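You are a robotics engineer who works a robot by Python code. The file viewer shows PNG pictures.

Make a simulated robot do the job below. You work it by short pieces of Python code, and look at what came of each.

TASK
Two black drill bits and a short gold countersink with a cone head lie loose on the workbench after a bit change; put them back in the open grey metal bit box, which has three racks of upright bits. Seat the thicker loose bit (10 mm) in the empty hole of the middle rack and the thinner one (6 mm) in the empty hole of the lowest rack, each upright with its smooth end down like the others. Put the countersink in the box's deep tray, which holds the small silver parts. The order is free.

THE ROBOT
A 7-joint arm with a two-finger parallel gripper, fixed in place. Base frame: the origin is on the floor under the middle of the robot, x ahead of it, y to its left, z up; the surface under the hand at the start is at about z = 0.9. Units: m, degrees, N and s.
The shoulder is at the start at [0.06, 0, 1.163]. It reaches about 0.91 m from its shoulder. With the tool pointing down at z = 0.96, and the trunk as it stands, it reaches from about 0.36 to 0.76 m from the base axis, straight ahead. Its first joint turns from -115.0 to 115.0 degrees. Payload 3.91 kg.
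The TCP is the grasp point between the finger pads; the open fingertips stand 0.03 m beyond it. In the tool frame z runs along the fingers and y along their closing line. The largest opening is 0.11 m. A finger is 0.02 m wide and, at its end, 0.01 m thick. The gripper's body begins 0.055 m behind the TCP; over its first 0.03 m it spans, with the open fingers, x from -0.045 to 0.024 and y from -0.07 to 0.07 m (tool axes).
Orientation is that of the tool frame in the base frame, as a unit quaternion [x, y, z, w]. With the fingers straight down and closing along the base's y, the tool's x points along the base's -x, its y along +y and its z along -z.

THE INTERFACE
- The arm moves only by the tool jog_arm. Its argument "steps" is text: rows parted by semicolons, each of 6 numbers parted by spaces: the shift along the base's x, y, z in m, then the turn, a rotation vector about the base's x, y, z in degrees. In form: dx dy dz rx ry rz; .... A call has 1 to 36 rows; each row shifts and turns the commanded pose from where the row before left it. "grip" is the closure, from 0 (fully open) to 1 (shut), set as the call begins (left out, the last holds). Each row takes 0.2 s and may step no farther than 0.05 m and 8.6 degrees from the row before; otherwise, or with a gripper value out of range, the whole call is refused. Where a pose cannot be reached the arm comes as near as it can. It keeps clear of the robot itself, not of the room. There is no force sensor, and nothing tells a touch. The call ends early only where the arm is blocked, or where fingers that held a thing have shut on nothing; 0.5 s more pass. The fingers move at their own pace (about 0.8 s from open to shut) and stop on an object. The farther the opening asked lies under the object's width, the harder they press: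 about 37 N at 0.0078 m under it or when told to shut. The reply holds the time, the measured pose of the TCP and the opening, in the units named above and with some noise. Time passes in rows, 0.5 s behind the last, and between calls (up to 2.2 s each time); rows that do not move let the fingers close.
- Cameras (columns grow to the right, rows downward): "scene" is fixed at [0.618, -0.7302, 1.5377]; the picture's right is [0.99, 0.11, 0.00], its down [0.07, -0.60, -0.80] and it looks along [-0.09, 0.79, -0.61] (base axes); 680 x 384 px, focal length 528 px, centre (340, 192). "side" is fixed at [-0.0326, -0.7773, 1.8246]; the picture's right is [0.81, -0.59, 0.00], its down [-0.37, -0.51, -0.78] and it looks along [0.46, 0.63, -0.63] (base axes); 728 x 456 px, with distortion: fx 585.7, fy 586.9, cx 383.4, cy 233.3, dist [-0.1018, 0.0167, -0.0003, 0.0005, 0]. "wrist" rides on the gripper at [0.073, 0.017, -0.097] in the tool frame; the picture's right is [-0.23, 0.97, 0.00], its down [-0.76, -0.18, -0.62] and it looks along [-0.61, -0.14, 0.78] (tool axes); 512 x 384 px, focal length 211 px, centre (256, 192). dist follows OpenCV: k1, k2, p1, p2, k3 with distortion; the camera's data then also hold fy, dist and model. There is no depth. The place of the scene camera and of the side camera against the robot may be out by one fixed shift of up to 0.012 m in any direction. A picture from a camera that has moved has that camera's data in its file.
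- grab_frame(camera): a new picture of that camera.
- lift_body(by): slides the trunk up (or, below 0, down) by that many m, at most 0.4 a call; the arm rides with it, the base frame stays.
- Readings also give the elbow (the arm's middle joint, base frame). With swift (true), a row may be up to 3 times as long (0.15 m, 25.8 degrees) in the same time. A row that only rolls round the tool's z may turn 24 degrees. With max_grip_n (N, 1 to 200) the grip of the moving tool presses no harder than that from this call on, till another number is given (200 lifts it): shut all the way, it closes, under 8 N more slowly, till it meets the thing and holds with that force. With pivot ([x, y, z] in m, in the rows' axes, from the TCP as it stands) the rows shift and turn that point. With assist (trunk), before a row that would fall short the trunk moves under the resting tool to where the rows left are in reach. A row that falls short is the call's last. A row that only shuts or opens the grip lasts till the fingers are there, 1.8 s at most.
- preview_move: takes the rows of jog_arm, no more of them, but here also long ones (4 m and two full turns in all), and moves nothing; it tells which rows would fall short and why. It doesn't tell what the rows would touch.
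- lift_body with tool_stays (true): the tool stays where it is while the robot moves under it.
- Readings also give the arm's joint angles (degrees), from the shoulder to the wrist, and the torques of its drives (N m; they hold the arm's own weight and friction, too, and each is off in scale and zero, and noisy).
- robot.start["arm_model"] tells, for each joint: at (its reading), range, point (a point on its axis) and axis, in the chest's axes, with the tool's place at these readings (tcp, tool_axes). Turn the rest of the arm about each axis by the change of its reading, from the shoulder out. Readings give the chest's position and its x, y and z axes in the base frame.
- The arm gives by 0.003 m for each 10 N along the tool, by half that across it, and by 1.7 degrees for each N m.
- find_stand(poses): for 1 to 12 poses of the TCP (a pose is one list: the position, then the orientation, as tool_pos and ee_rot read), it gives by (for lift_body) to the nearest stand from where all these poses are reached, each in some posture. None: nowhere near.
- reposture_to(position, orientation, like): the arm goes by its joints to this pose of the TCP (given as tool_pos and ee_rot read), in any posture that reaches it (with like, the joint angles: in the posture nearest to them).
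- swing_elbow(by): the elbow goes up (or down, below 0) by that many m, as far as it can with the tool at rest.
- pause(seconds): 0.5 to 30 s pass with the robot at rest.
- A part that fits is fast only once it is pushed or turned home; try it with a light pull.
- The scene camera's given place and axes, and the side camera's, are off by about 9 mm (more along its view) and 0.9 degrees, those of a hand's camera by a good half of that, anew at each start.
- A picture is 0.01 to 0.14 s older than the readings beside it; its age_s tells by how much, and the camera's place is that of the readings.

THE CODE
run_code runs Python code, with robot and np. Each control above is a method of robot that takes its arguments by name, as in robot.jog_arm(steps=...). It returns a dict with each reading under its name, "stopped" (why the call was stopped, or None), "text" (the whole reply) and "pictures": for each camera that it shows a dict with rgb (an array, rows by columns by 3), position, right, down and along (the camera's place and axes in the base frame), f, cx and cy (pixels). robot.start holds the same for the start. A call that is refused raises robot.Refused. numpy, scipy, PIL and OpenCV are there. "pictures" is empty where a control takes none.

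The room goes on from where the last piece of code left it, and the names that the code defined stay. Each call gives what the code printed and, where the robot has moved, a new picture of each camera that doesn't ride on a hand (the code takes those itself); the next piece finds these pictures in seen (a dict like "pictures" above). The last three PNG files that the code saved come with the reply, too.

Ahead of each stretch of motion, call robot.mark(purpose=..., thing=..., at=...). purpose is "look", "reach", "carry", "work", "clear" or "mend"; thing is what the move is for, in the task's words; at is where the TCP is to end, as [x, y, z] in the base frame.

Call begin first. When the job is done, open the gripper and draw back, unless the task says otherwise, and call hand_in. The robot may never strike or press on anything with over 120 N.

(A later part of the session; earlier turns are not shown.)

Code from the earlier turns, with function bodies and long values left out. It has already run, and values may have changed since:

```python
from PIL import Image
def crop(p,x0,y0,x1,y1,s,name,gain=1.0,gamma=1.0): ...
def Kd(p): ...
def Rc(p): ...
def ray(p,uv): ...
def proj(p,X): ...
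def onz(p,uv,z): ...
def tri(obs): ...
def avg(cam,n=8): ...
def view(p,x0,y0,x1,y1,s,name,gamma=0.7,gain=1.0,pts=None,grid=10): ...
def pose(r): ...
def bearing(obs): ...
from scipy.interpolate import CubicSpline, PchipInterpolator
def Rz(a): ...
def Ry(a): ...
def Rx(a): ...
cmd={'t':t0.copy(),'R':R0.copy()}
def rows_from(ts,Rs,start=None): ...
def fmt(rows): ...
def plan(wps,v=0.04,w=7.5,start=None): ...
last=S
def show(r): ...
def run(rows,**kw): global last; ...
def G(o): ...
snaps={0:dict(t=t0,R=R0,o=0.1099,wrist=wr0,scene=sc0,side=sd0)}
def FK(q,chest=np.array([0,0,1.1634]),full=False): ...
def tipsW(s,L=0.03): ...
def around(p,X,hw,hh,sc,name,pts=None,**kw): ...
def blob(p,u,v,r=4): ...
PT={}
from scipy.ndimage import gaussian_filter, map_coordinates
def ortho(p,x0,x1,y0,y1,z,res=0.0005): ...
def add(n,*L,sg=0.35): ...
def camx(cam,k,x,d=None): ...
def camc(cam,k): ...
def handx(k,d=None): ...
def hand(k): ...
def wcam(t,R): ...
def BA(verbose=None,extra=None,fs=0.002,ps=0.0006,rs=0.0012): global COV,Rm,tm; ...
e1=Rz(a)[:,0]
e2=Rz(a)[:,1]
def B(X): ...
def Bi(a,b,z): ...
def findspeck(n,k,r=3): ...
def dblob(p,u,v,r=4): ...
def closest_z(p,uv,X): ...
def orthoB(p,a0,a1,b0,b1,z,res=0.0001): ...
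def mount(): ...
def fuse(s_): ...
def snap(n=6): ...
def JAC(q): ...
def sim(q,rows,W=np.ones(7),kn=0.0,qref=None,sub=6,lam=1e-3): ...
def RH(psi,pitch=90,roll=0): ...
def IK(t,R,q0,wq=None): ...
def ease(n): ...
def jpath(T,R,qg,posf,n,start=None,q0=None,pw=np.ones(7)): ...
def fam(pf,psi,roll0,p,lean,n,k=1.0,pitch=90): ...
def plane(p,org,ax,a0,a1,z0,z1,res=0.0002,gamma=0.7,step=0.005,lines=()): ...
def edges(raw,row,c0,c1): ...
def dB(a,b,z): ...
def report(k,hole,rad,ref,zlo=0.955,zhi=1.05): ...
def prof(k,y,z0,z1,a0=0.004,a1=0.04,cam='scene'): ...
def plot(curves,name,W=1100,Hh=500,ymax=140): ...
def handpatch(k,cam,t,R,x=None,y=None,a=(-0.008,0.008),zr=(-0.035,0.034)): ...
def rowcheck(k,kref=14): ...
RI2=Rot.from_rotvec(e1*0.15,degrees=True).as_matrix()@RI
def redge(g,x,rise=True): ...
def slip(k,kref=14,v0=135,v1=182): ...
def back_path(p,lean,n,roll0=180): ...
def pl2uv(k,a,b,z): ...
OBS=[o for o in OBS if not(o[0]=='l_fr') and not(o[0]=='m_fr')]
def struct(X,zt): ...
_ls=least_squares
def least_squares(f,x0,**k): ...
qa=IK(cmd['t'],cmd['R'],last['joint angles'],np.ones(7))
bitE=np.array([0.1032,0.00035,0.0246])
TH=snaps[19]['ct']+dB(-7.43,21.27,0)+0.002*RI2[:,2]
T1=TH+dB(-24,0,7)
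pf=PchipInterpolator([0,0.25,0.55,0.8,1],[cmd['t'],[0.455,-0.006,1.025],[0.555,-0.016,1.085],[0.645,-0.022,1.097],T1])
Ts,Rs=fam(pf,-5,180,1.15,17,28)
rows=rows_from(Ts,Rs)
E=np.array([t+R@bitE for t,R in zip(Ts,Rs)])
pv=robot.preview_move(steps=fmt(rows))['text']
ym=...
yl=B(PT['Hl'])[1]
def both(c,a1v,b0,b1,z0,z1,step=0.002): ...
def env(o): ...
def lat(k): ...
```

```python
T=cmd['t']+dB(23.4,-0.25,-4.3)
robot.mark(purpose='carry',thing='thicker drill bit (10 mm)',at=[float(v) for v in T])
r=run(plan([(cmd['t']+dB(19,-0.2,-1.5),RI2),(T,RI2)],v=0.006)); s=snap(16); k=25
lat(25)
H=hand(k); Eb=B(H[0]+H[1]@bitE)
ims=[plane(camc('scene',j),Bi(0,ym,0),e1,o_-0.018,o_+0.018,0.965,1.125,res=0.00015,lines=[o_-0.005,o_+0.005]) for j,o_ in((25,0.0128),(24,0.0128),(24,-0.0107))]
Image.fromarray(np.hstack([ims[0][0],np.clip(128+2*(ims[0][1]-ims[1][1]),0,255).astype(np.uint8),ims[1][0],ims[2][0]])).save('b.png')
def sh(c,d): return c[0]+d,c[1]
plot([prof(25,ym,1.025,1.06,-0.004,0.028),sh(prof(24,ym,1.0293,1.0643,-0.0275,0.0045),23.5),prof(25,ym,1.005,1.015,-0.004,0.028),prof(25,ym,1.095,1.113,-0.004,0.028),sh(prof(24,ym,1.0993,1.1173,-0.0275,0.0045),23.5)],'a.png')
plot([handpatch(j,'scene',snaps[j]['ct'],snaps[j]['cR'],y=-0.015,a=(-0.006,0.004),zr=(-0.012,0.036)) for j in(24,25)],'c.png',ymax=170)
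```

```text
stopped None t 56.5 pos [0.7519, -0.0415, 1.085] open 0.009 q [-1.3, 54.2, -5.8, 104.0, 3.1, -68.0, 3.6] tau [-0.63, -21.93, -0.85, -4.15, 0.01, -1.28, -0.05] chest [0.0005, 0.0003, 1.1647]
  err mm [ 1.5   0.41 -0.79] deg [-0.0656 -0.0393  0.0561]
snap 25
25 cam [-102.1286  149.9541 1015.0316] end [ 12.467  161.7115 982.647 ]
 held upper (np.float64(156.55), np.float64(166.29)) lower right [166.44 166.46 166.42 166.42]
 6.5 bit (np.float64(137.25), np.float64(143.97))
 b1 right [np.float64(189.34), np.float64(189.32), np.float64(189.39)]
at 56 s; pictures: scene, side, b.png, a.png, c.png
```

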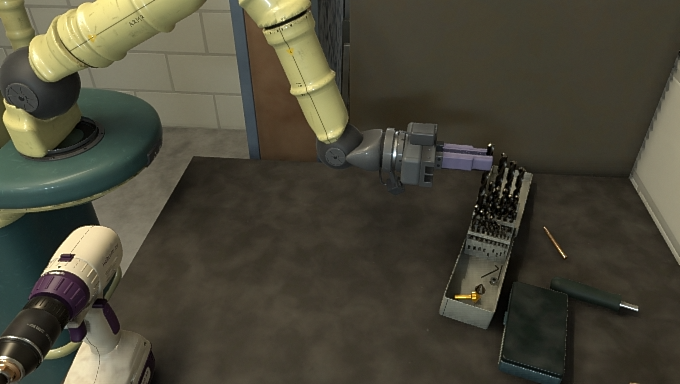

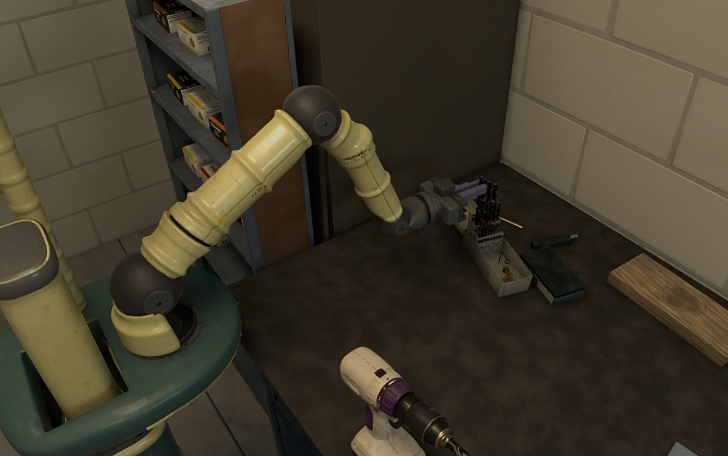

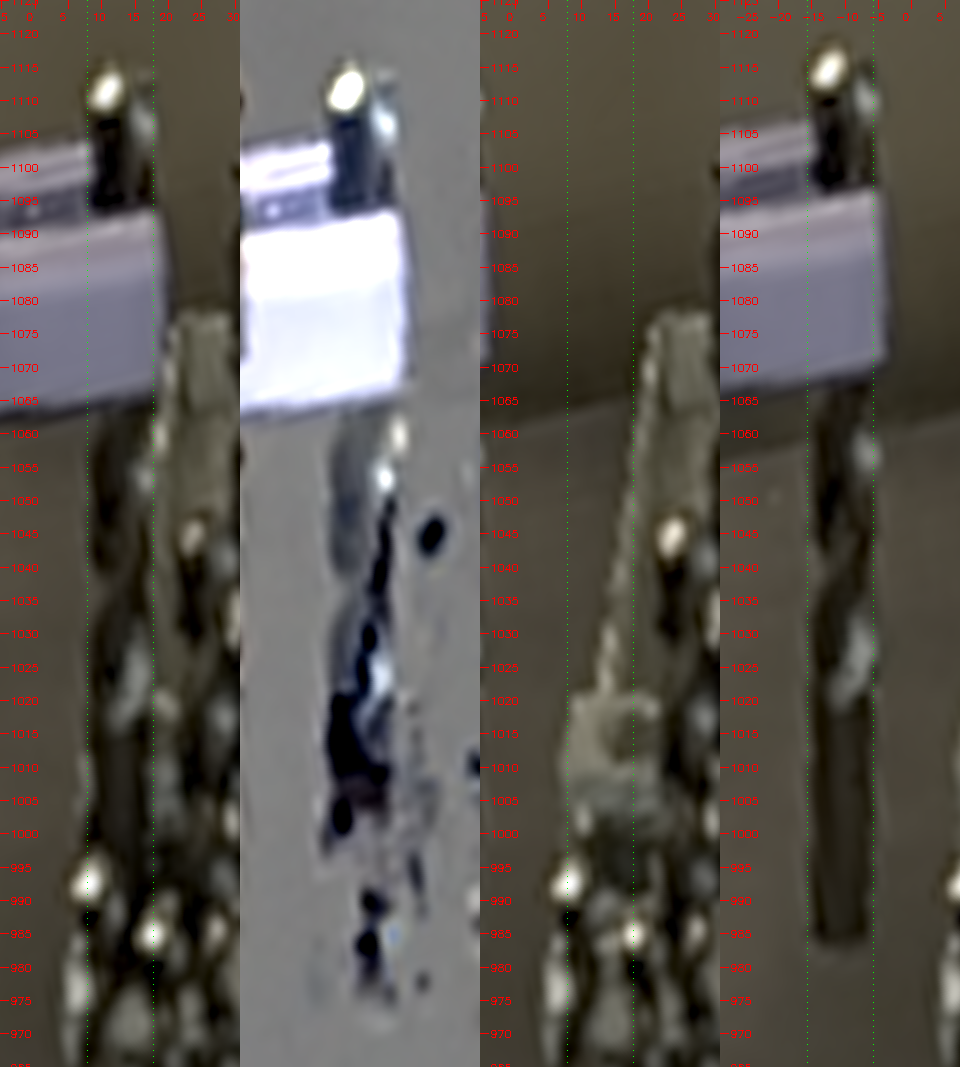

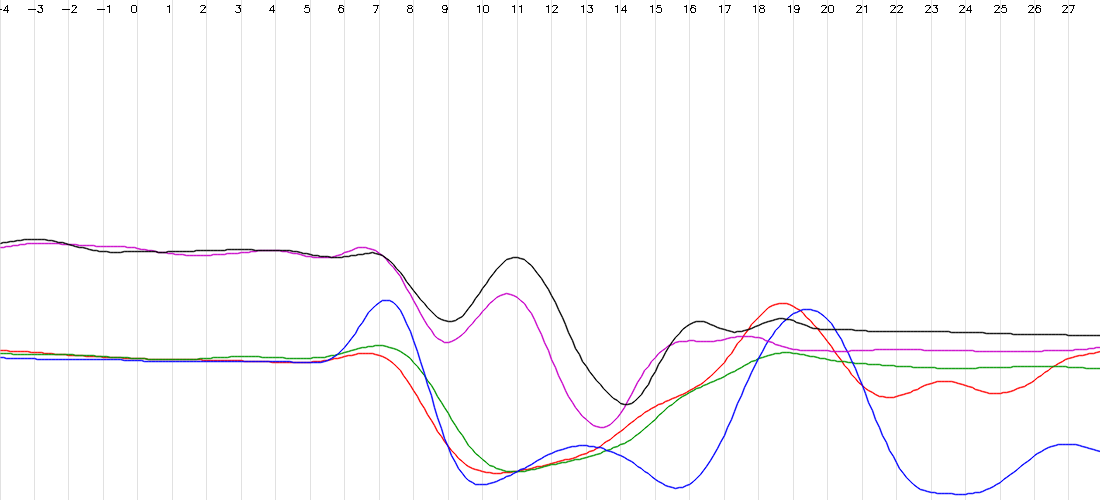

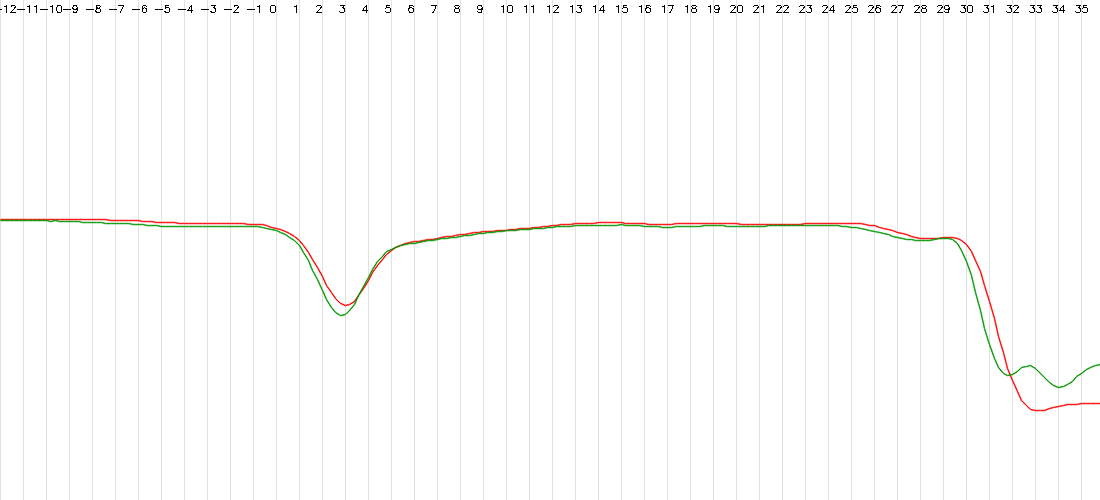

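```python
def gedges(c,a1v,b0,b1,z0,z1):
    g=plane(c,Bi(a1v,0,0),e2,b0,b1,z0,z1,res=0.00005)[1].mean((0,2)); d=np.abs(np.gradient(gaussian_filter(g,2))); i=d.argmax(); w_=np.clip(d-d.max()*0.5,0,None); w_[:max(0,i-15)]=0;w_[i+15:]=0
    return b0*1000+0.05*(w_*np.arange(len(g))).sum()/w_.sum()
for k in(15,16,17,18,20):
    c=camc('wrist',k)
    f=gedges(c,0.0058,0.153,0.158,0.9755,0.9785); b=gedges(c,0.0058,0.166,0.171,0.9765,0.9785)
    print(k,'plate',round(f,2),round(b,2),round((f+b)/2,2),'6.5 right',env(both(c,0.012,0.135,0.147,0.995,1.0105,0.001))[1],'9.5',env(both(c,0.0258,0.154,0.1672,1.038,1.047,0.001)))
```

```text
15 plate 155.5 168.49 162.0 6.5 right 143.4 9.5 (np.float64(157.31), None)
16 plate 155.3 168.28 161.79 6.5 right 143.32 9.5 (None, np.float64(165.99))
17 plate 153.68 167.95 160.81 6.5 right 143.16 9.5 (np.float64(159.08), np.float64(166.44))
18 plate 154.15 168.56 161.35 6.5 right 143.54 9.5 (None, np.float64(166.34))
20 plate 153.48 169.7 161.59 6.5 right 143.8 9.5 (None, np.float64(166.59))
at 56 s; pictures: none, as the robot has not moved
```

```python
robot.mark(purpose='work',thing='thicker drill bit (10 mm)',at=[float(v) for v in cmd['t']+[0,0,-0.058]])
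rows=np.array([np.r_[dB(0.2,0.3,-0.7),0,0,0],np.r_[dB(0,0,-1.3),0,0,0],np.r_[dB(0,0,-1.5),0,0,0],np.r_[dB(0,0,-1.7),0,0,0]])
r=run(rows); s=snap(12); lat(26)
def show10(k,kp):
    Image.fromarray(np.hstack([plane(camc('wrist',j),Bi(0.0125,0,0),e2,0.13,0.2,0.94,1.12,res=0.00018)[0] for j in(kp,k)])).save('a.png')
    Image.fromarray(np.hstack([plane(camc('scene',j),Bi(0,ym,0),e1,-0.01,0.04,0.94,1.12,res=0.00018,lines=[0.0078,0.0178])[0] for j in(kp,k)])).save('b.png')
    Image.fromarray(np.hstack([view(snaps[j]['wrist'],195,0,295,220,5,'c.png',gamma=0.6) for j in(25,k)])).save('c.png')
show10(26,25)
```

```text
stopped None t 57.5 pos [0.7526, -0.0411, 1.0806] open 0.009 q [-1.3, 55.0, -5.7, 103.6, 3.1, -68.4, 3.6] tau [-0.87, -21.49, -0.7, -4.39, 0.05, -1.32, -0.05] chest [0.0006, 0.0003, 1.1647]
  err mm [1.92 0.58 0.01] deg [ 0.0153 -0.0428 -0.0248]
snap 26
26 cam [-101.2138  149.8816 1010.4612] end [ 13.373  161.7106 978.0715]
 held upper (np.float64(156.42), np.float64(166.17)) lower right [166.37 166.39 166.37 166.37]
 6.5 bit (np.float64(136.8), np.float64(143.68))
 b1 right [np.float64(188.86), np.float64(188.86), np.float64(188.73)]
at 58 s; pictures: scene, side, a.png, b.png, c.png
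```

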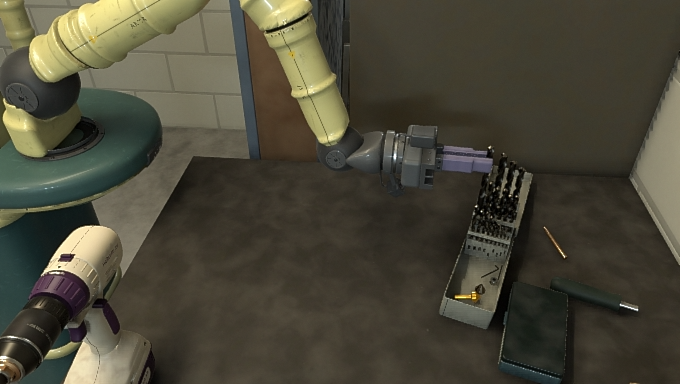

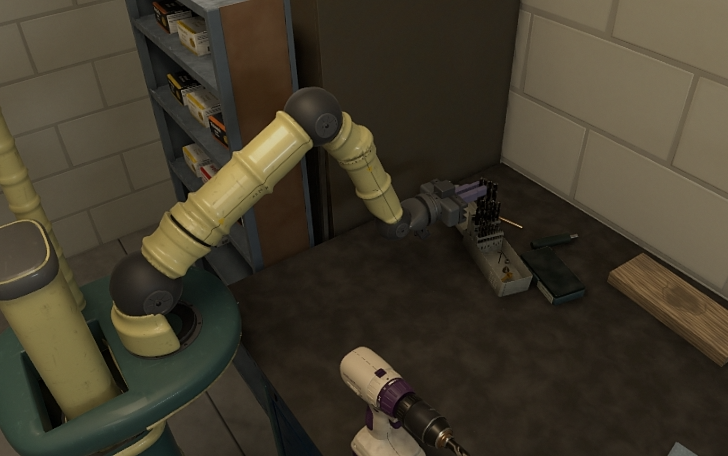

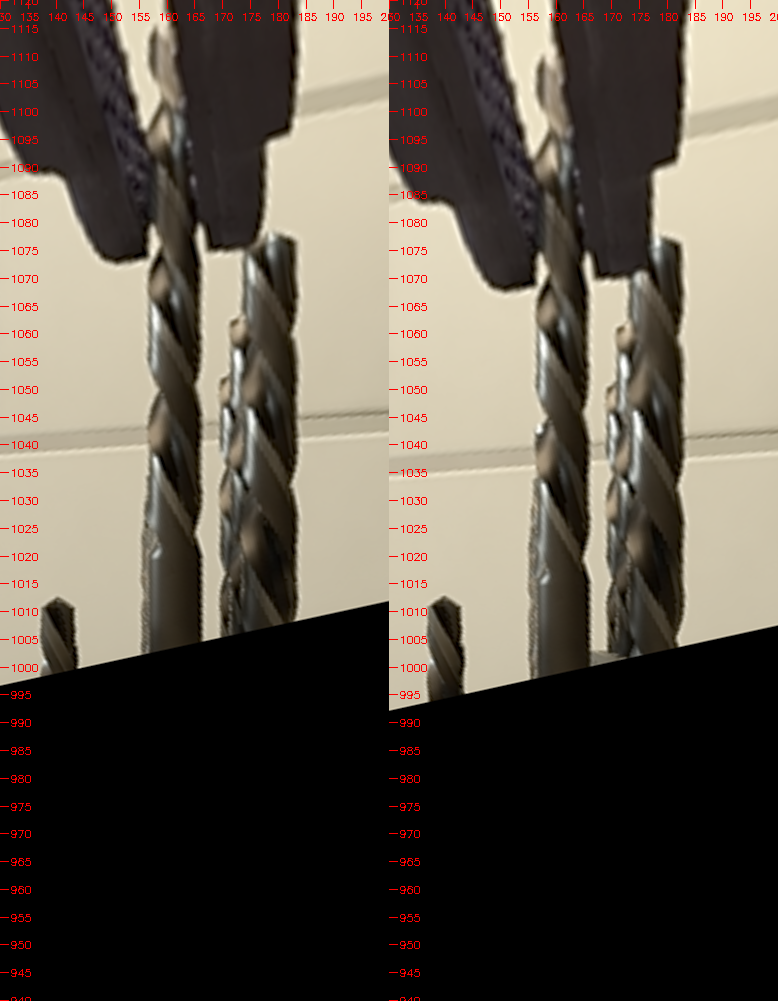

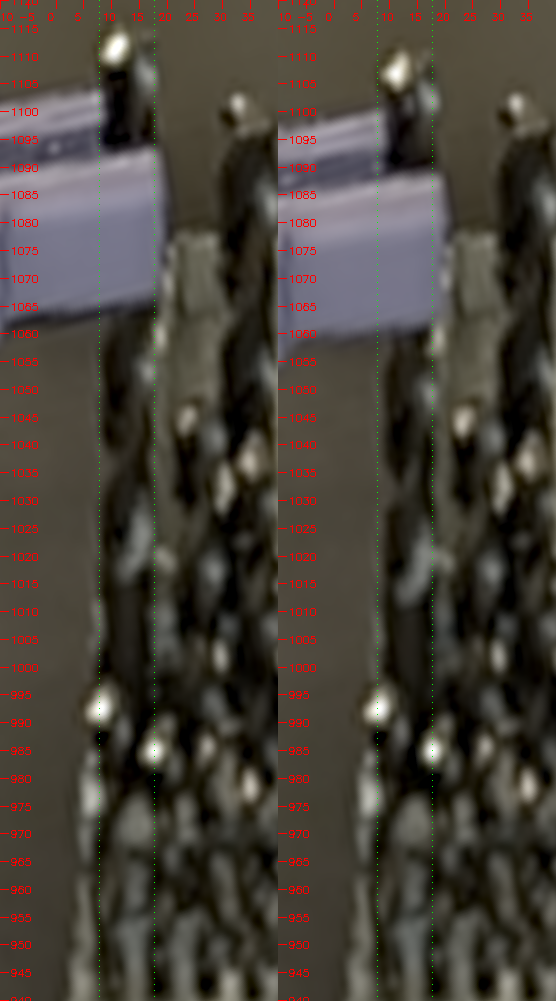

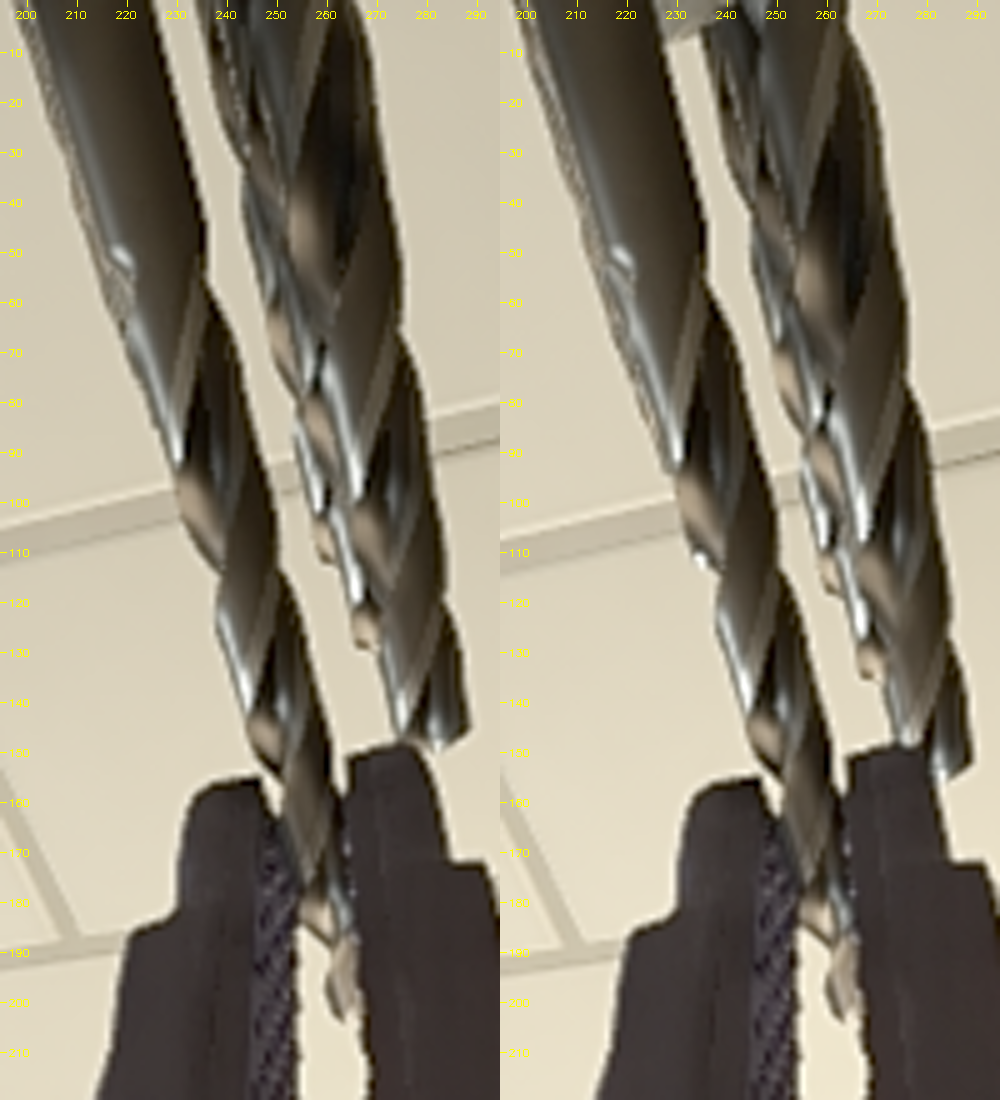

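```python
r=run(plan([(cmd['t']+dB(-0.2,0,-21),RI2)],v=0.004))
if abs(r['joint torques'][5]+1.25)<0.4 and not r['stopped']:
    r=run(plan([(cmd['t']+dB(0,0,-31),RI2)],v=0.007))
s=snap(12); show10(27,26); H=hand(27); print(B(H[0]+H[1]@bitE))
```

```text
stopped None t 59.1 pos [0.7521, -0.0406, 1.0605] open 0.009 q [-1.3, 57.7, -5.6, 102.8, 3.4, -70.3, 3.6] tau [-0.81, -21.37, -0.7, -4.49, -0.05, -1.16, 0.07] chest [0.0005, 0.0002, 1.1647]
  err mm [1.6  1.02 0.92] deg [-0.0656 -0.0393  0.0561]
stopped None t 60.5 pos [0.7517, -0.0411, 1.0296] open 0.009 q [-1.1, 61.8, -5.4, 101.1, 3.6, -72.7, 3.7] tau [-0.53, -21.97, -0.93, -3.67, 0.0, -1.29, -0.01] chest [0.0006, 0.0002, 1.1647]
  err mm [1.2  0.52 1.02] deg [-0.0657 -0.0395  0.218 ]
snap 27
[0.0129 0.162  0.9266]
at 61 s; pictures: scene, side, a.png, b.png, c.png
```

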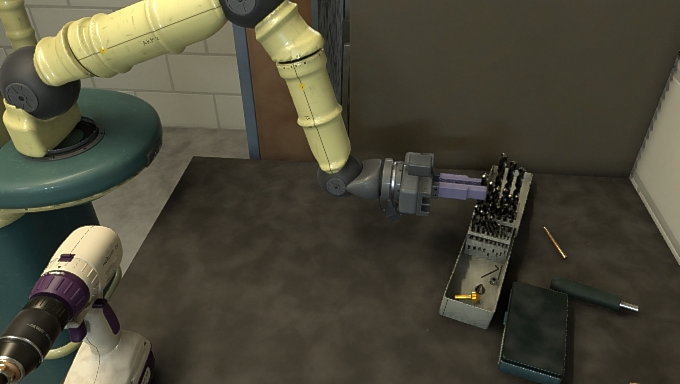

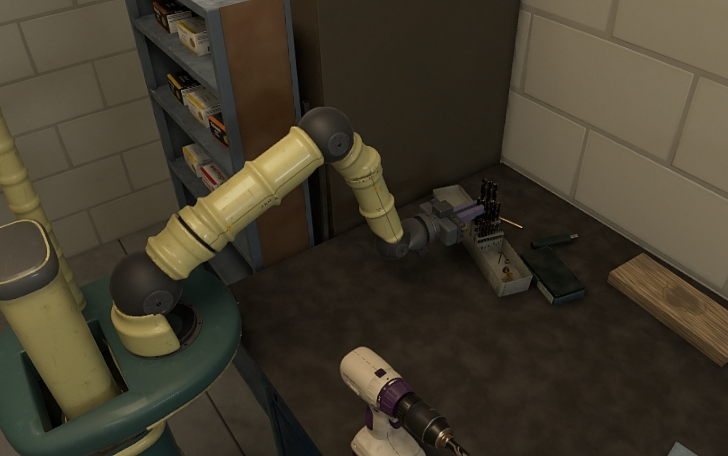

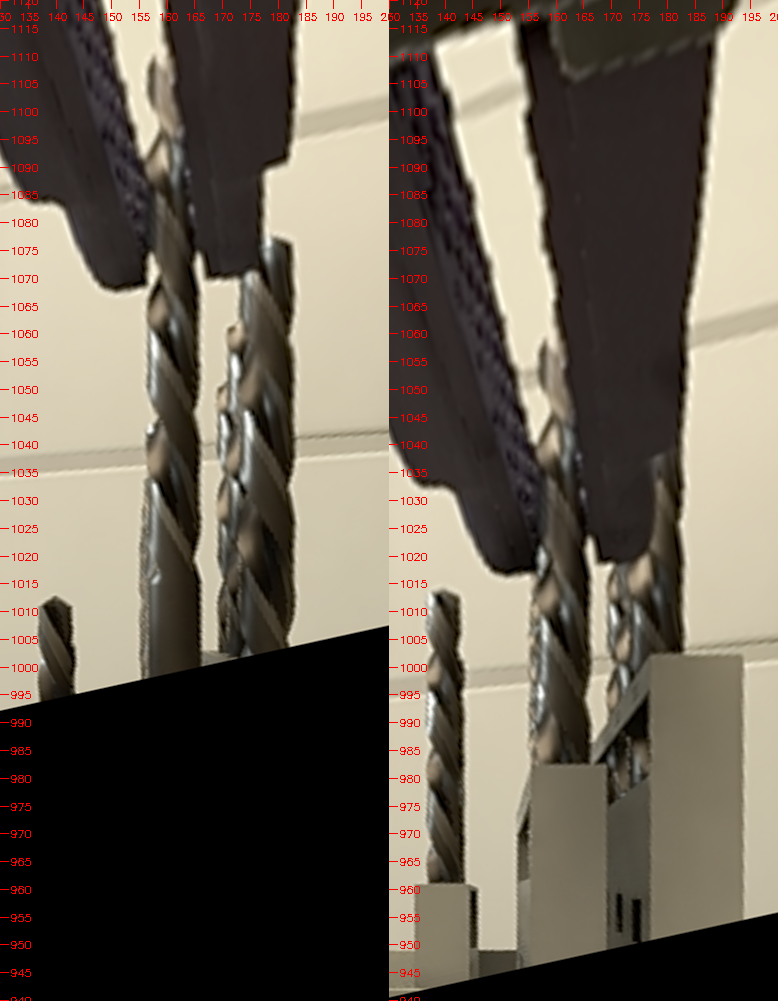

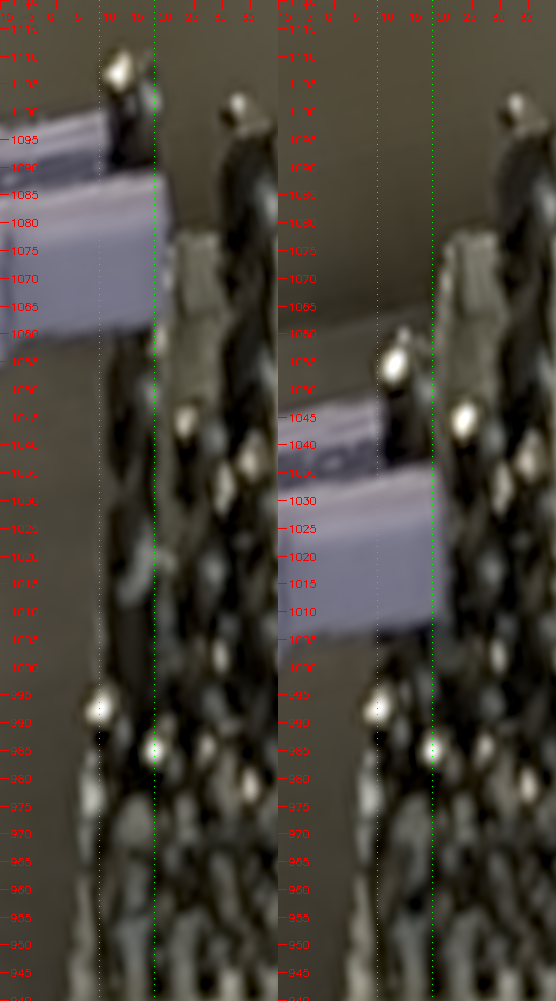

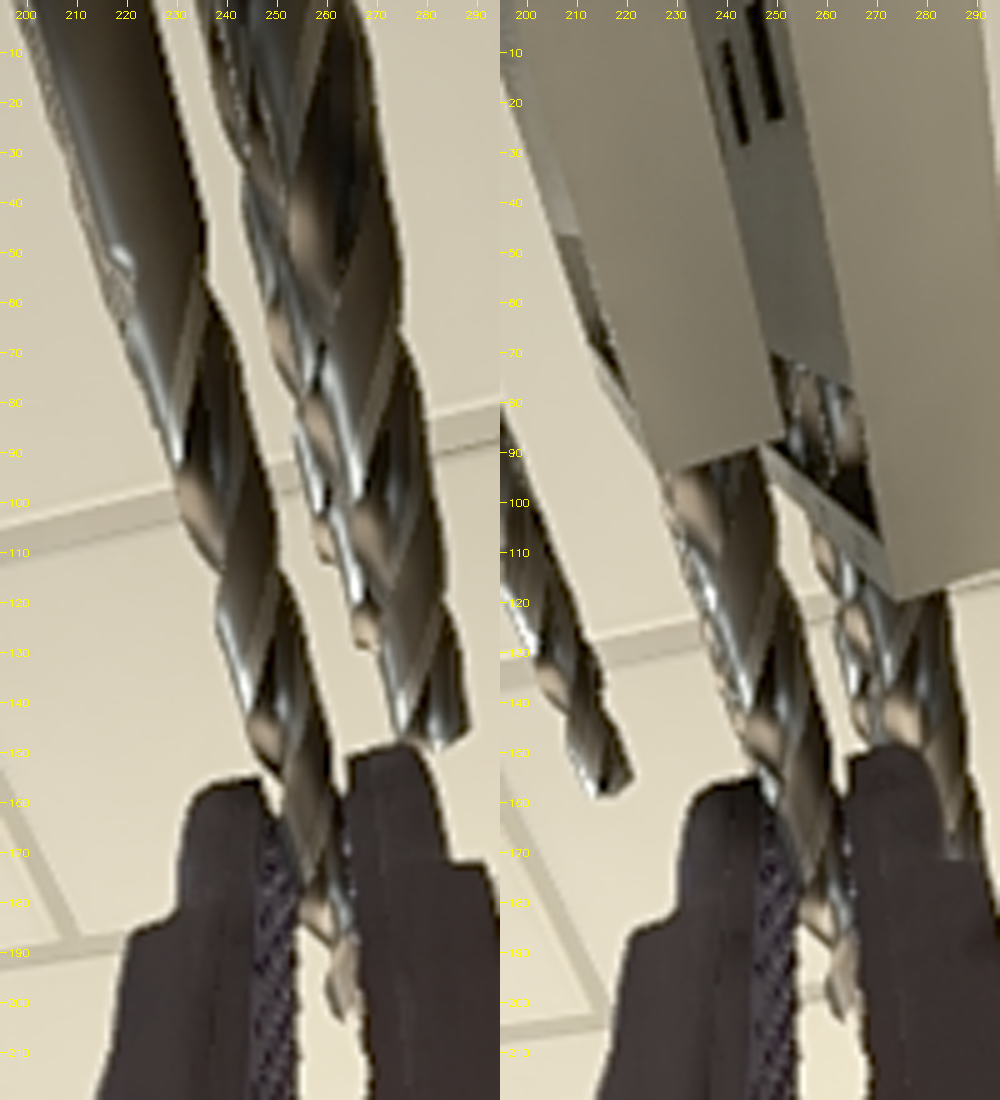

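```python
r=run(plan([(cmd['t']+dB(0,0,-4),RI2)],v=0.002)); s=snap(6)
robot.mark(purpose='clear',thing='thicker drill bit (10 mm)',at=[0.66,-0.034,1.07])
r=run(np.zeros((1,6)),grip=G(0.017)); s=snap(12); show10(29,28)
```

```text
stopped None t 61.3 pos [0.7511, -0.0409, 1.0262] open 0.009 q [-1.1, 62.2, -5.3, 100.8, 3.7, -73.0, 3.7] tau [-0.18, -19.35, -0.61, -2.37, -0.07, -0.46, 0.02] chest [0.0003, 0.0002, 1.1648]
  err mm [0.6  0.72 1.62] deg [-0.1537 -0.1979  0.2987]
snap 28
stopped None t 62.0 pos [0.752, -0.0411, 1.0263] open 0.0167 q [-1.1, 62.2, -5.4, 100.9, 3.6, -72.6, 3.7] tau [-0.73, -22.33, -0.72, -3.17, 0.0, -0.98, -0.01] chest [0.0004, 0.0002, 1.1647]
  err mm [1.5  0.52 1.72] deg [-0.1395  0.1261  0.1372]
snap 29
at 62 s; pictures: scene, side, a.png, b.png, c.png
```

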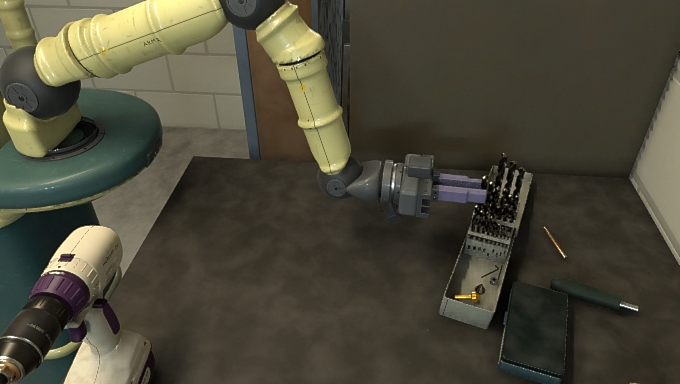

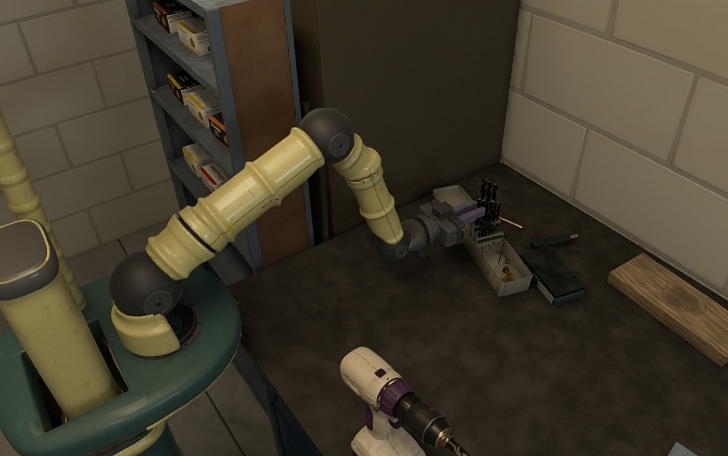

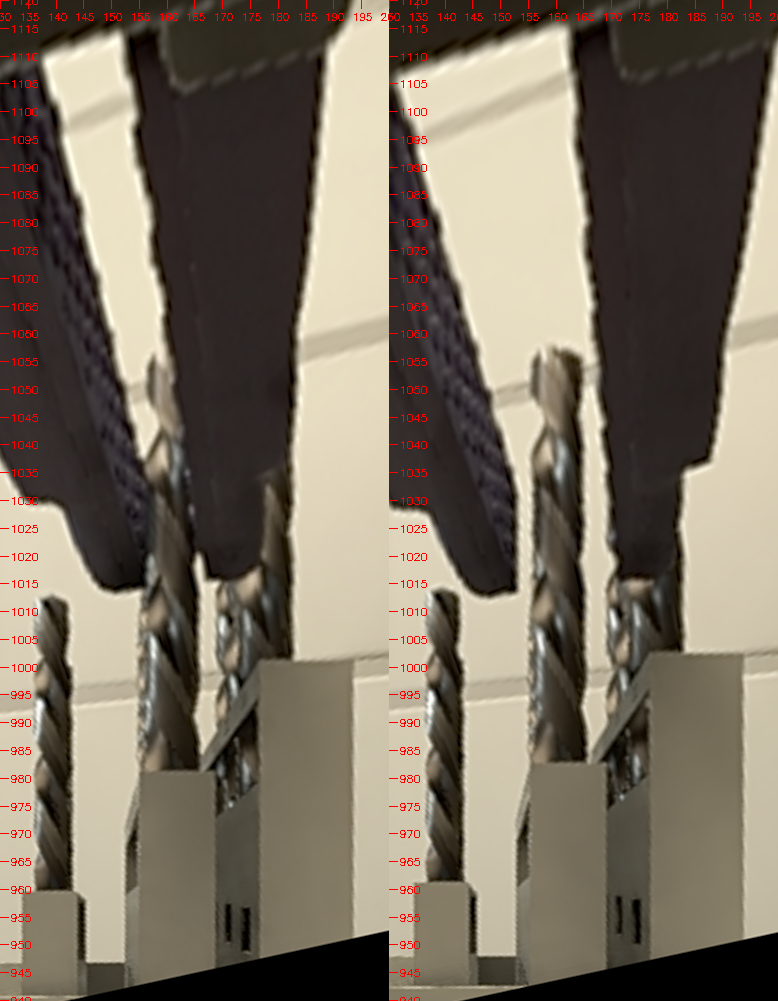

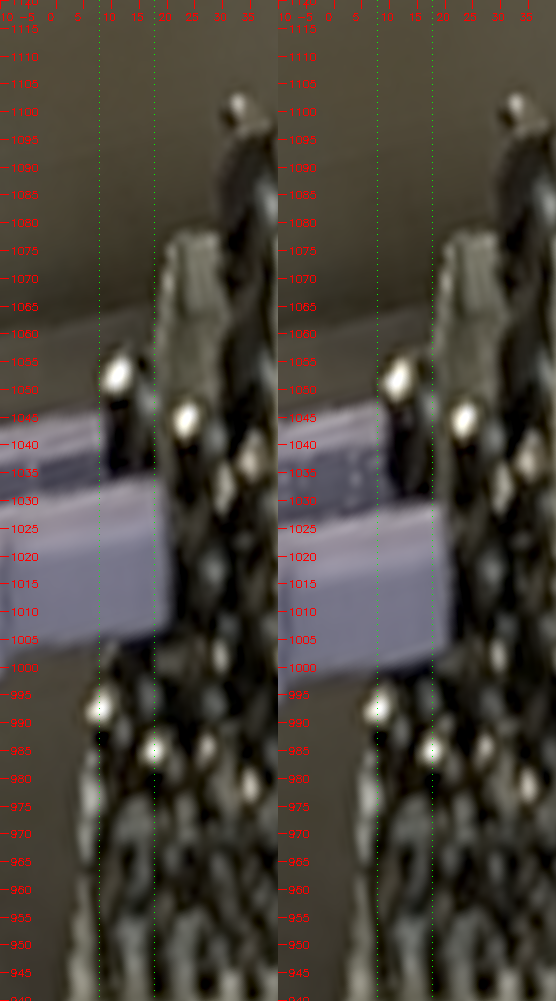

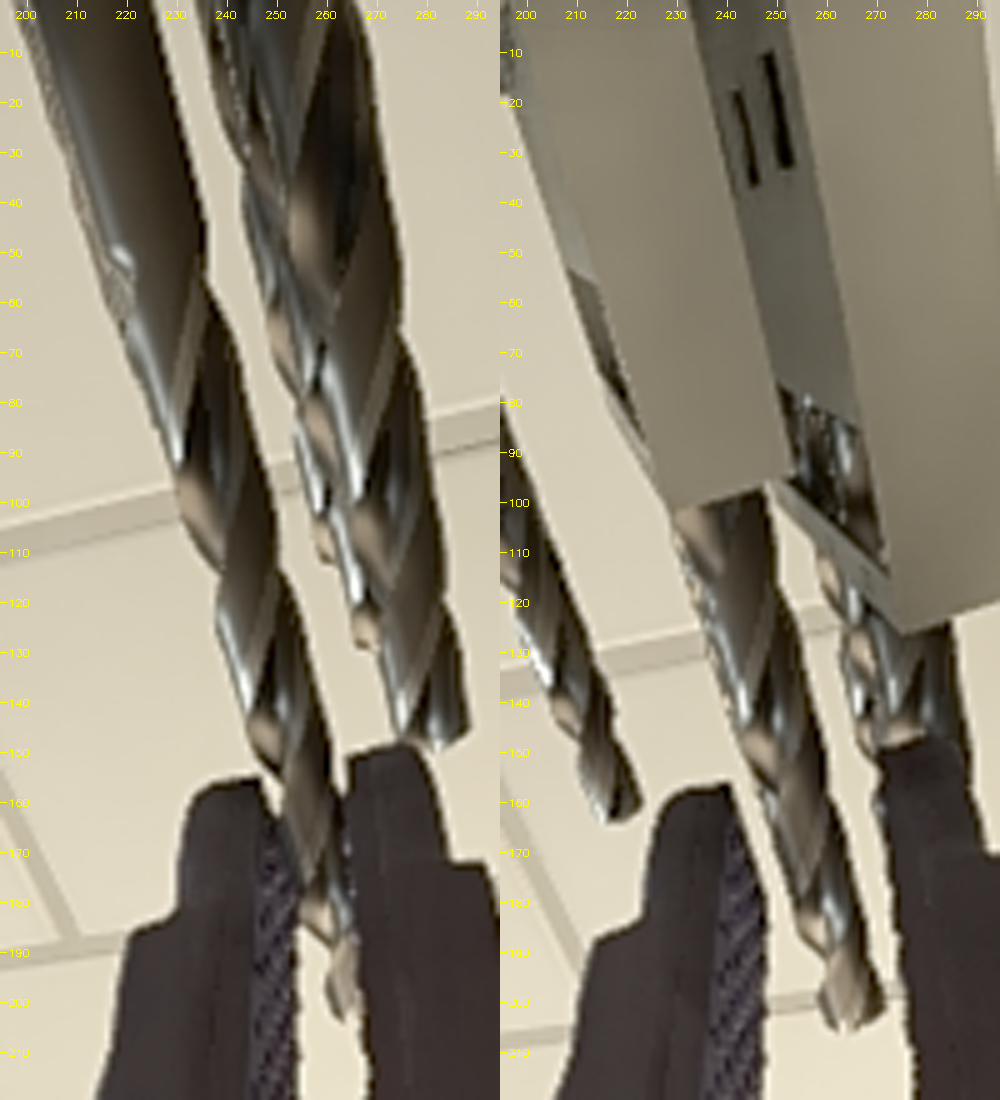

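```python
Te=cmd['t']-RI2[:,2]*0.125+[0,0,0.06]
robot.mark(purpose='clear',thing='thicker drill bit (10 mm)',at=[float(v) for v in Te])
r=run(plan([(cmd['t']-RI2[:,2]*0.045+[0,0,0.014],RI2)],v=0.025))
r=run(plan([(Te,RI2)],v=0.035),grip=0.0)
s=snap(12)
Image.fromarray(np.hstack([view(snaps[k]['scene'],425,140,545,335,5,'a.png') for k in(0,30)])).save('a.png')
Image.fromarray(np.hstack([view(snaps[k]['side'],450,170,540,305,7,'b.png',gamma=0.6) for k in(0,30)])).save('b.png')
d=[np.clip(np.abs(snaps[30][c]['rgb']-snaps[0][c]['rgb'])*4,0,255).astype(np.uint8) for c in('scene','side')]
Image.fromarray(np.vstack([np.pad(d[0],((0,0),(0,48),(0,0))),d[1]])).save('c.png')
c=camc('scene',30)
for n,uv,X in[('10',(485,178),PT['Hm']),('9.5',(490,182),Bi(.0258,.162,0)),('6.5',(476,206),Bi(.012,.1407,0)),('6',(481,211),PT['Hl']),('5.5',(487,212),Bi(.0293,.1407,0))]:
    print(n,B(closest_z(c,blob(c,*uv,2),X)))
```

```text
stopped None t 62.7 pos [0.706, -0.0376, 1.0393] open 0.0167 q [-2.3, 57.9, -6.4, 111.7, 3.7, -78.9, 4.7] tau [-0.5, -20.03, -1.04, -3.18, 0.02, -1.15, 0.05] chest [-0.0004, 0.0002, 1.1633]
  err mm [0.32 0.1  0.74] deg [-0.1395  0.1263 -0.0247]
stopped None t 63.9 pos [0.6276, -0.0294, 1.0846] open 0.11 q [-3.3, 48.3, -6.4, 129.8, 3.8, -87.7, 4.7] tau [-0.2, -17.78, -0.95, -2.0, -0.04, -1.16, 0.03] chest [-0.0003, 0.0001, 1.1633]
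  err mm [1.61 1.32 0.1 ] deg [-0.0657 -0.0394  0.218 ]
snap 30
10 [0.0118 0.162  1.0524]
9.5 [0.0234 0.1618 1.0447]
6.5 [0.01   0.1405 1.0094]
6 [0.0195 0.1408 1.0019]
5.5 [0.0294 0.1407 1.0021]
at 64 s; pictures: scene, side, a.png, b.png, c.png
```

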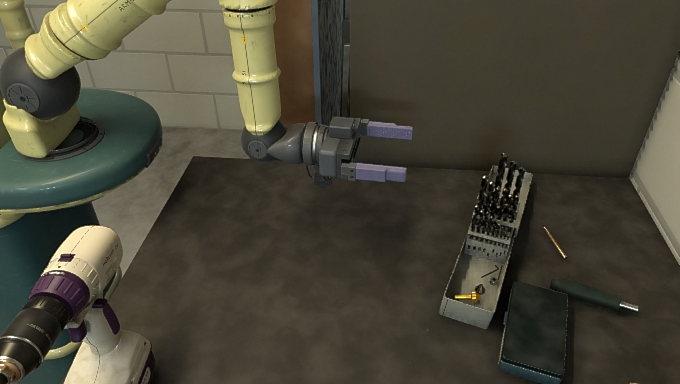

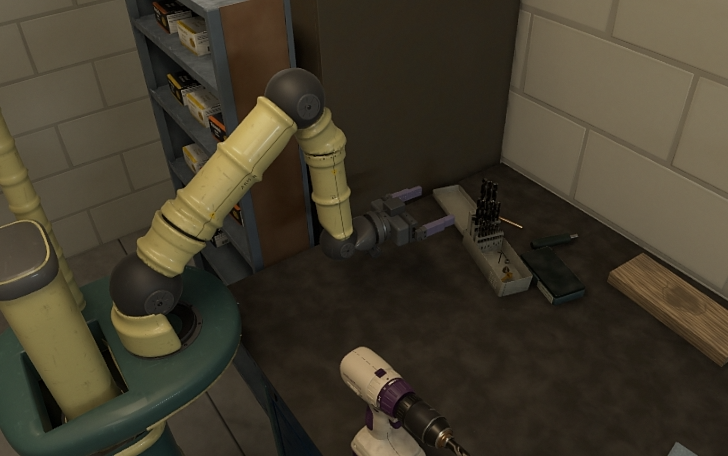

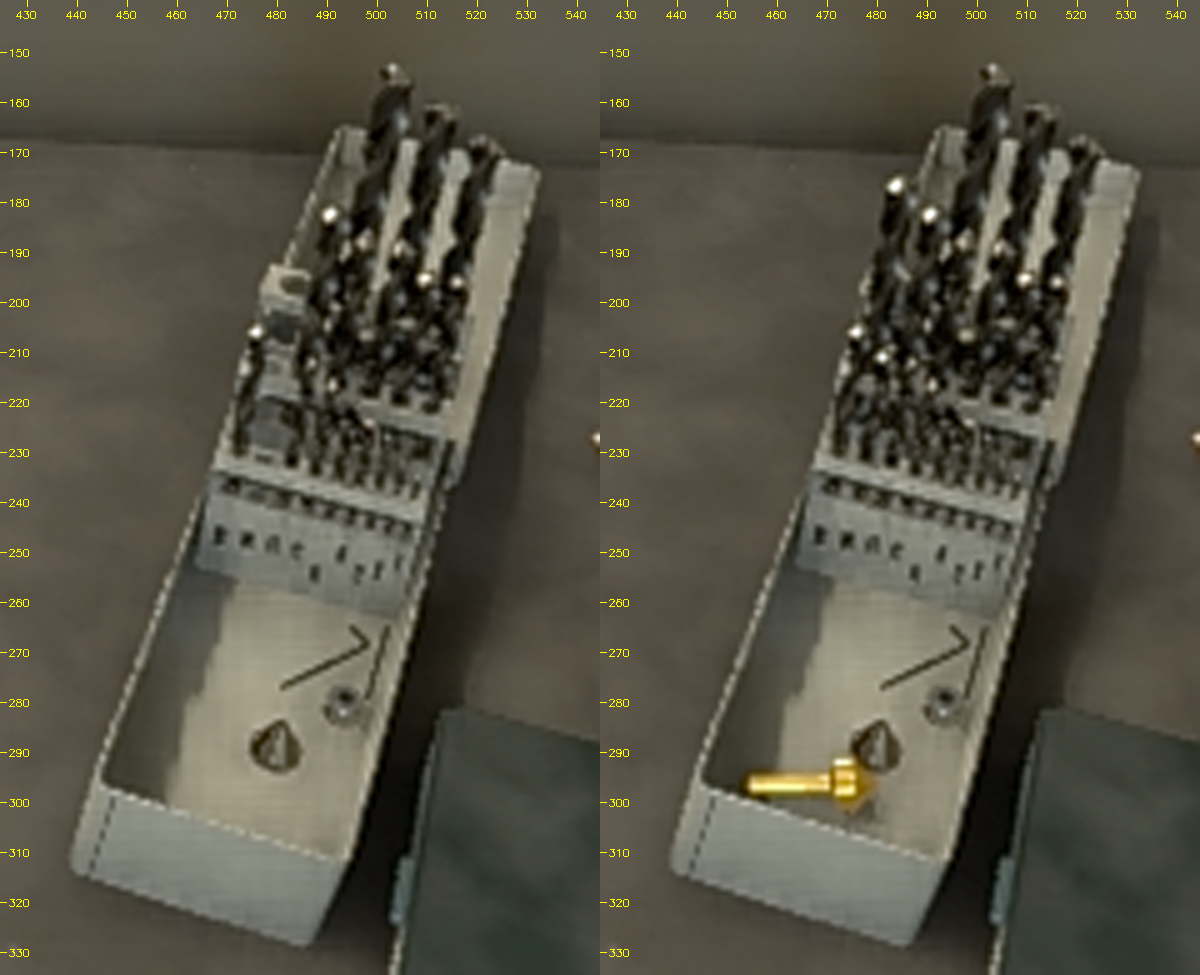

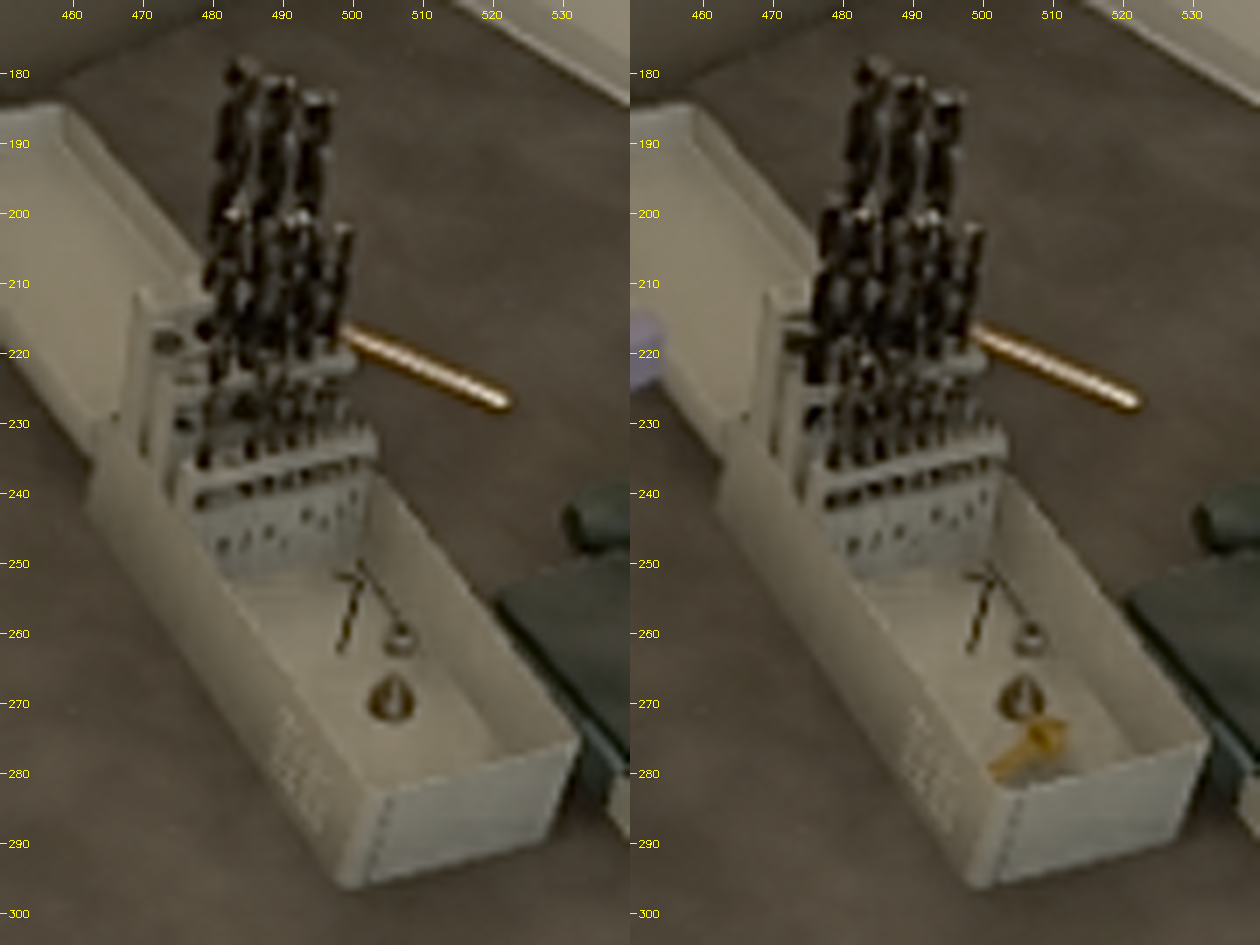

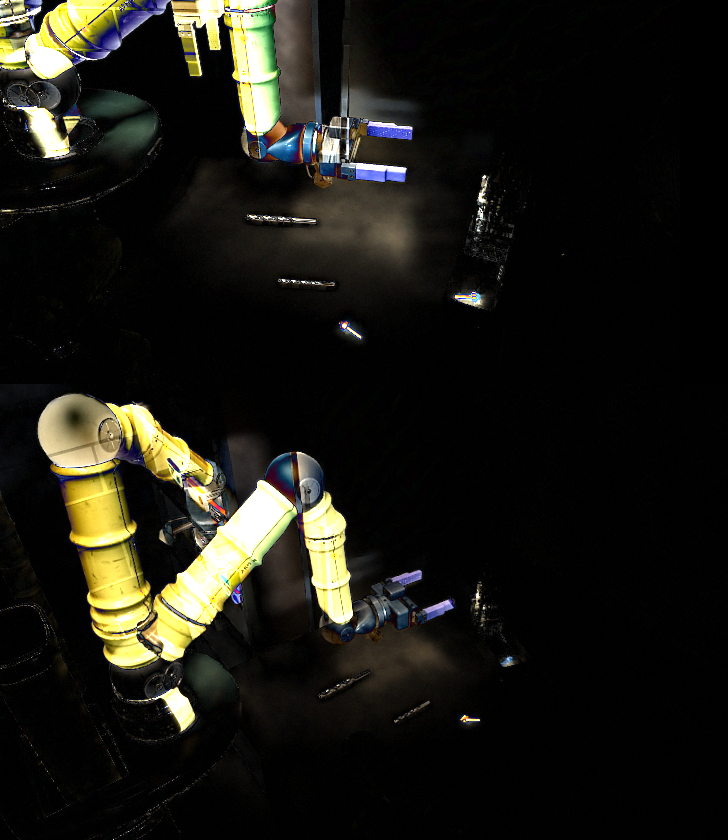

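Request:
hand_in()

```text
Handed in.
```

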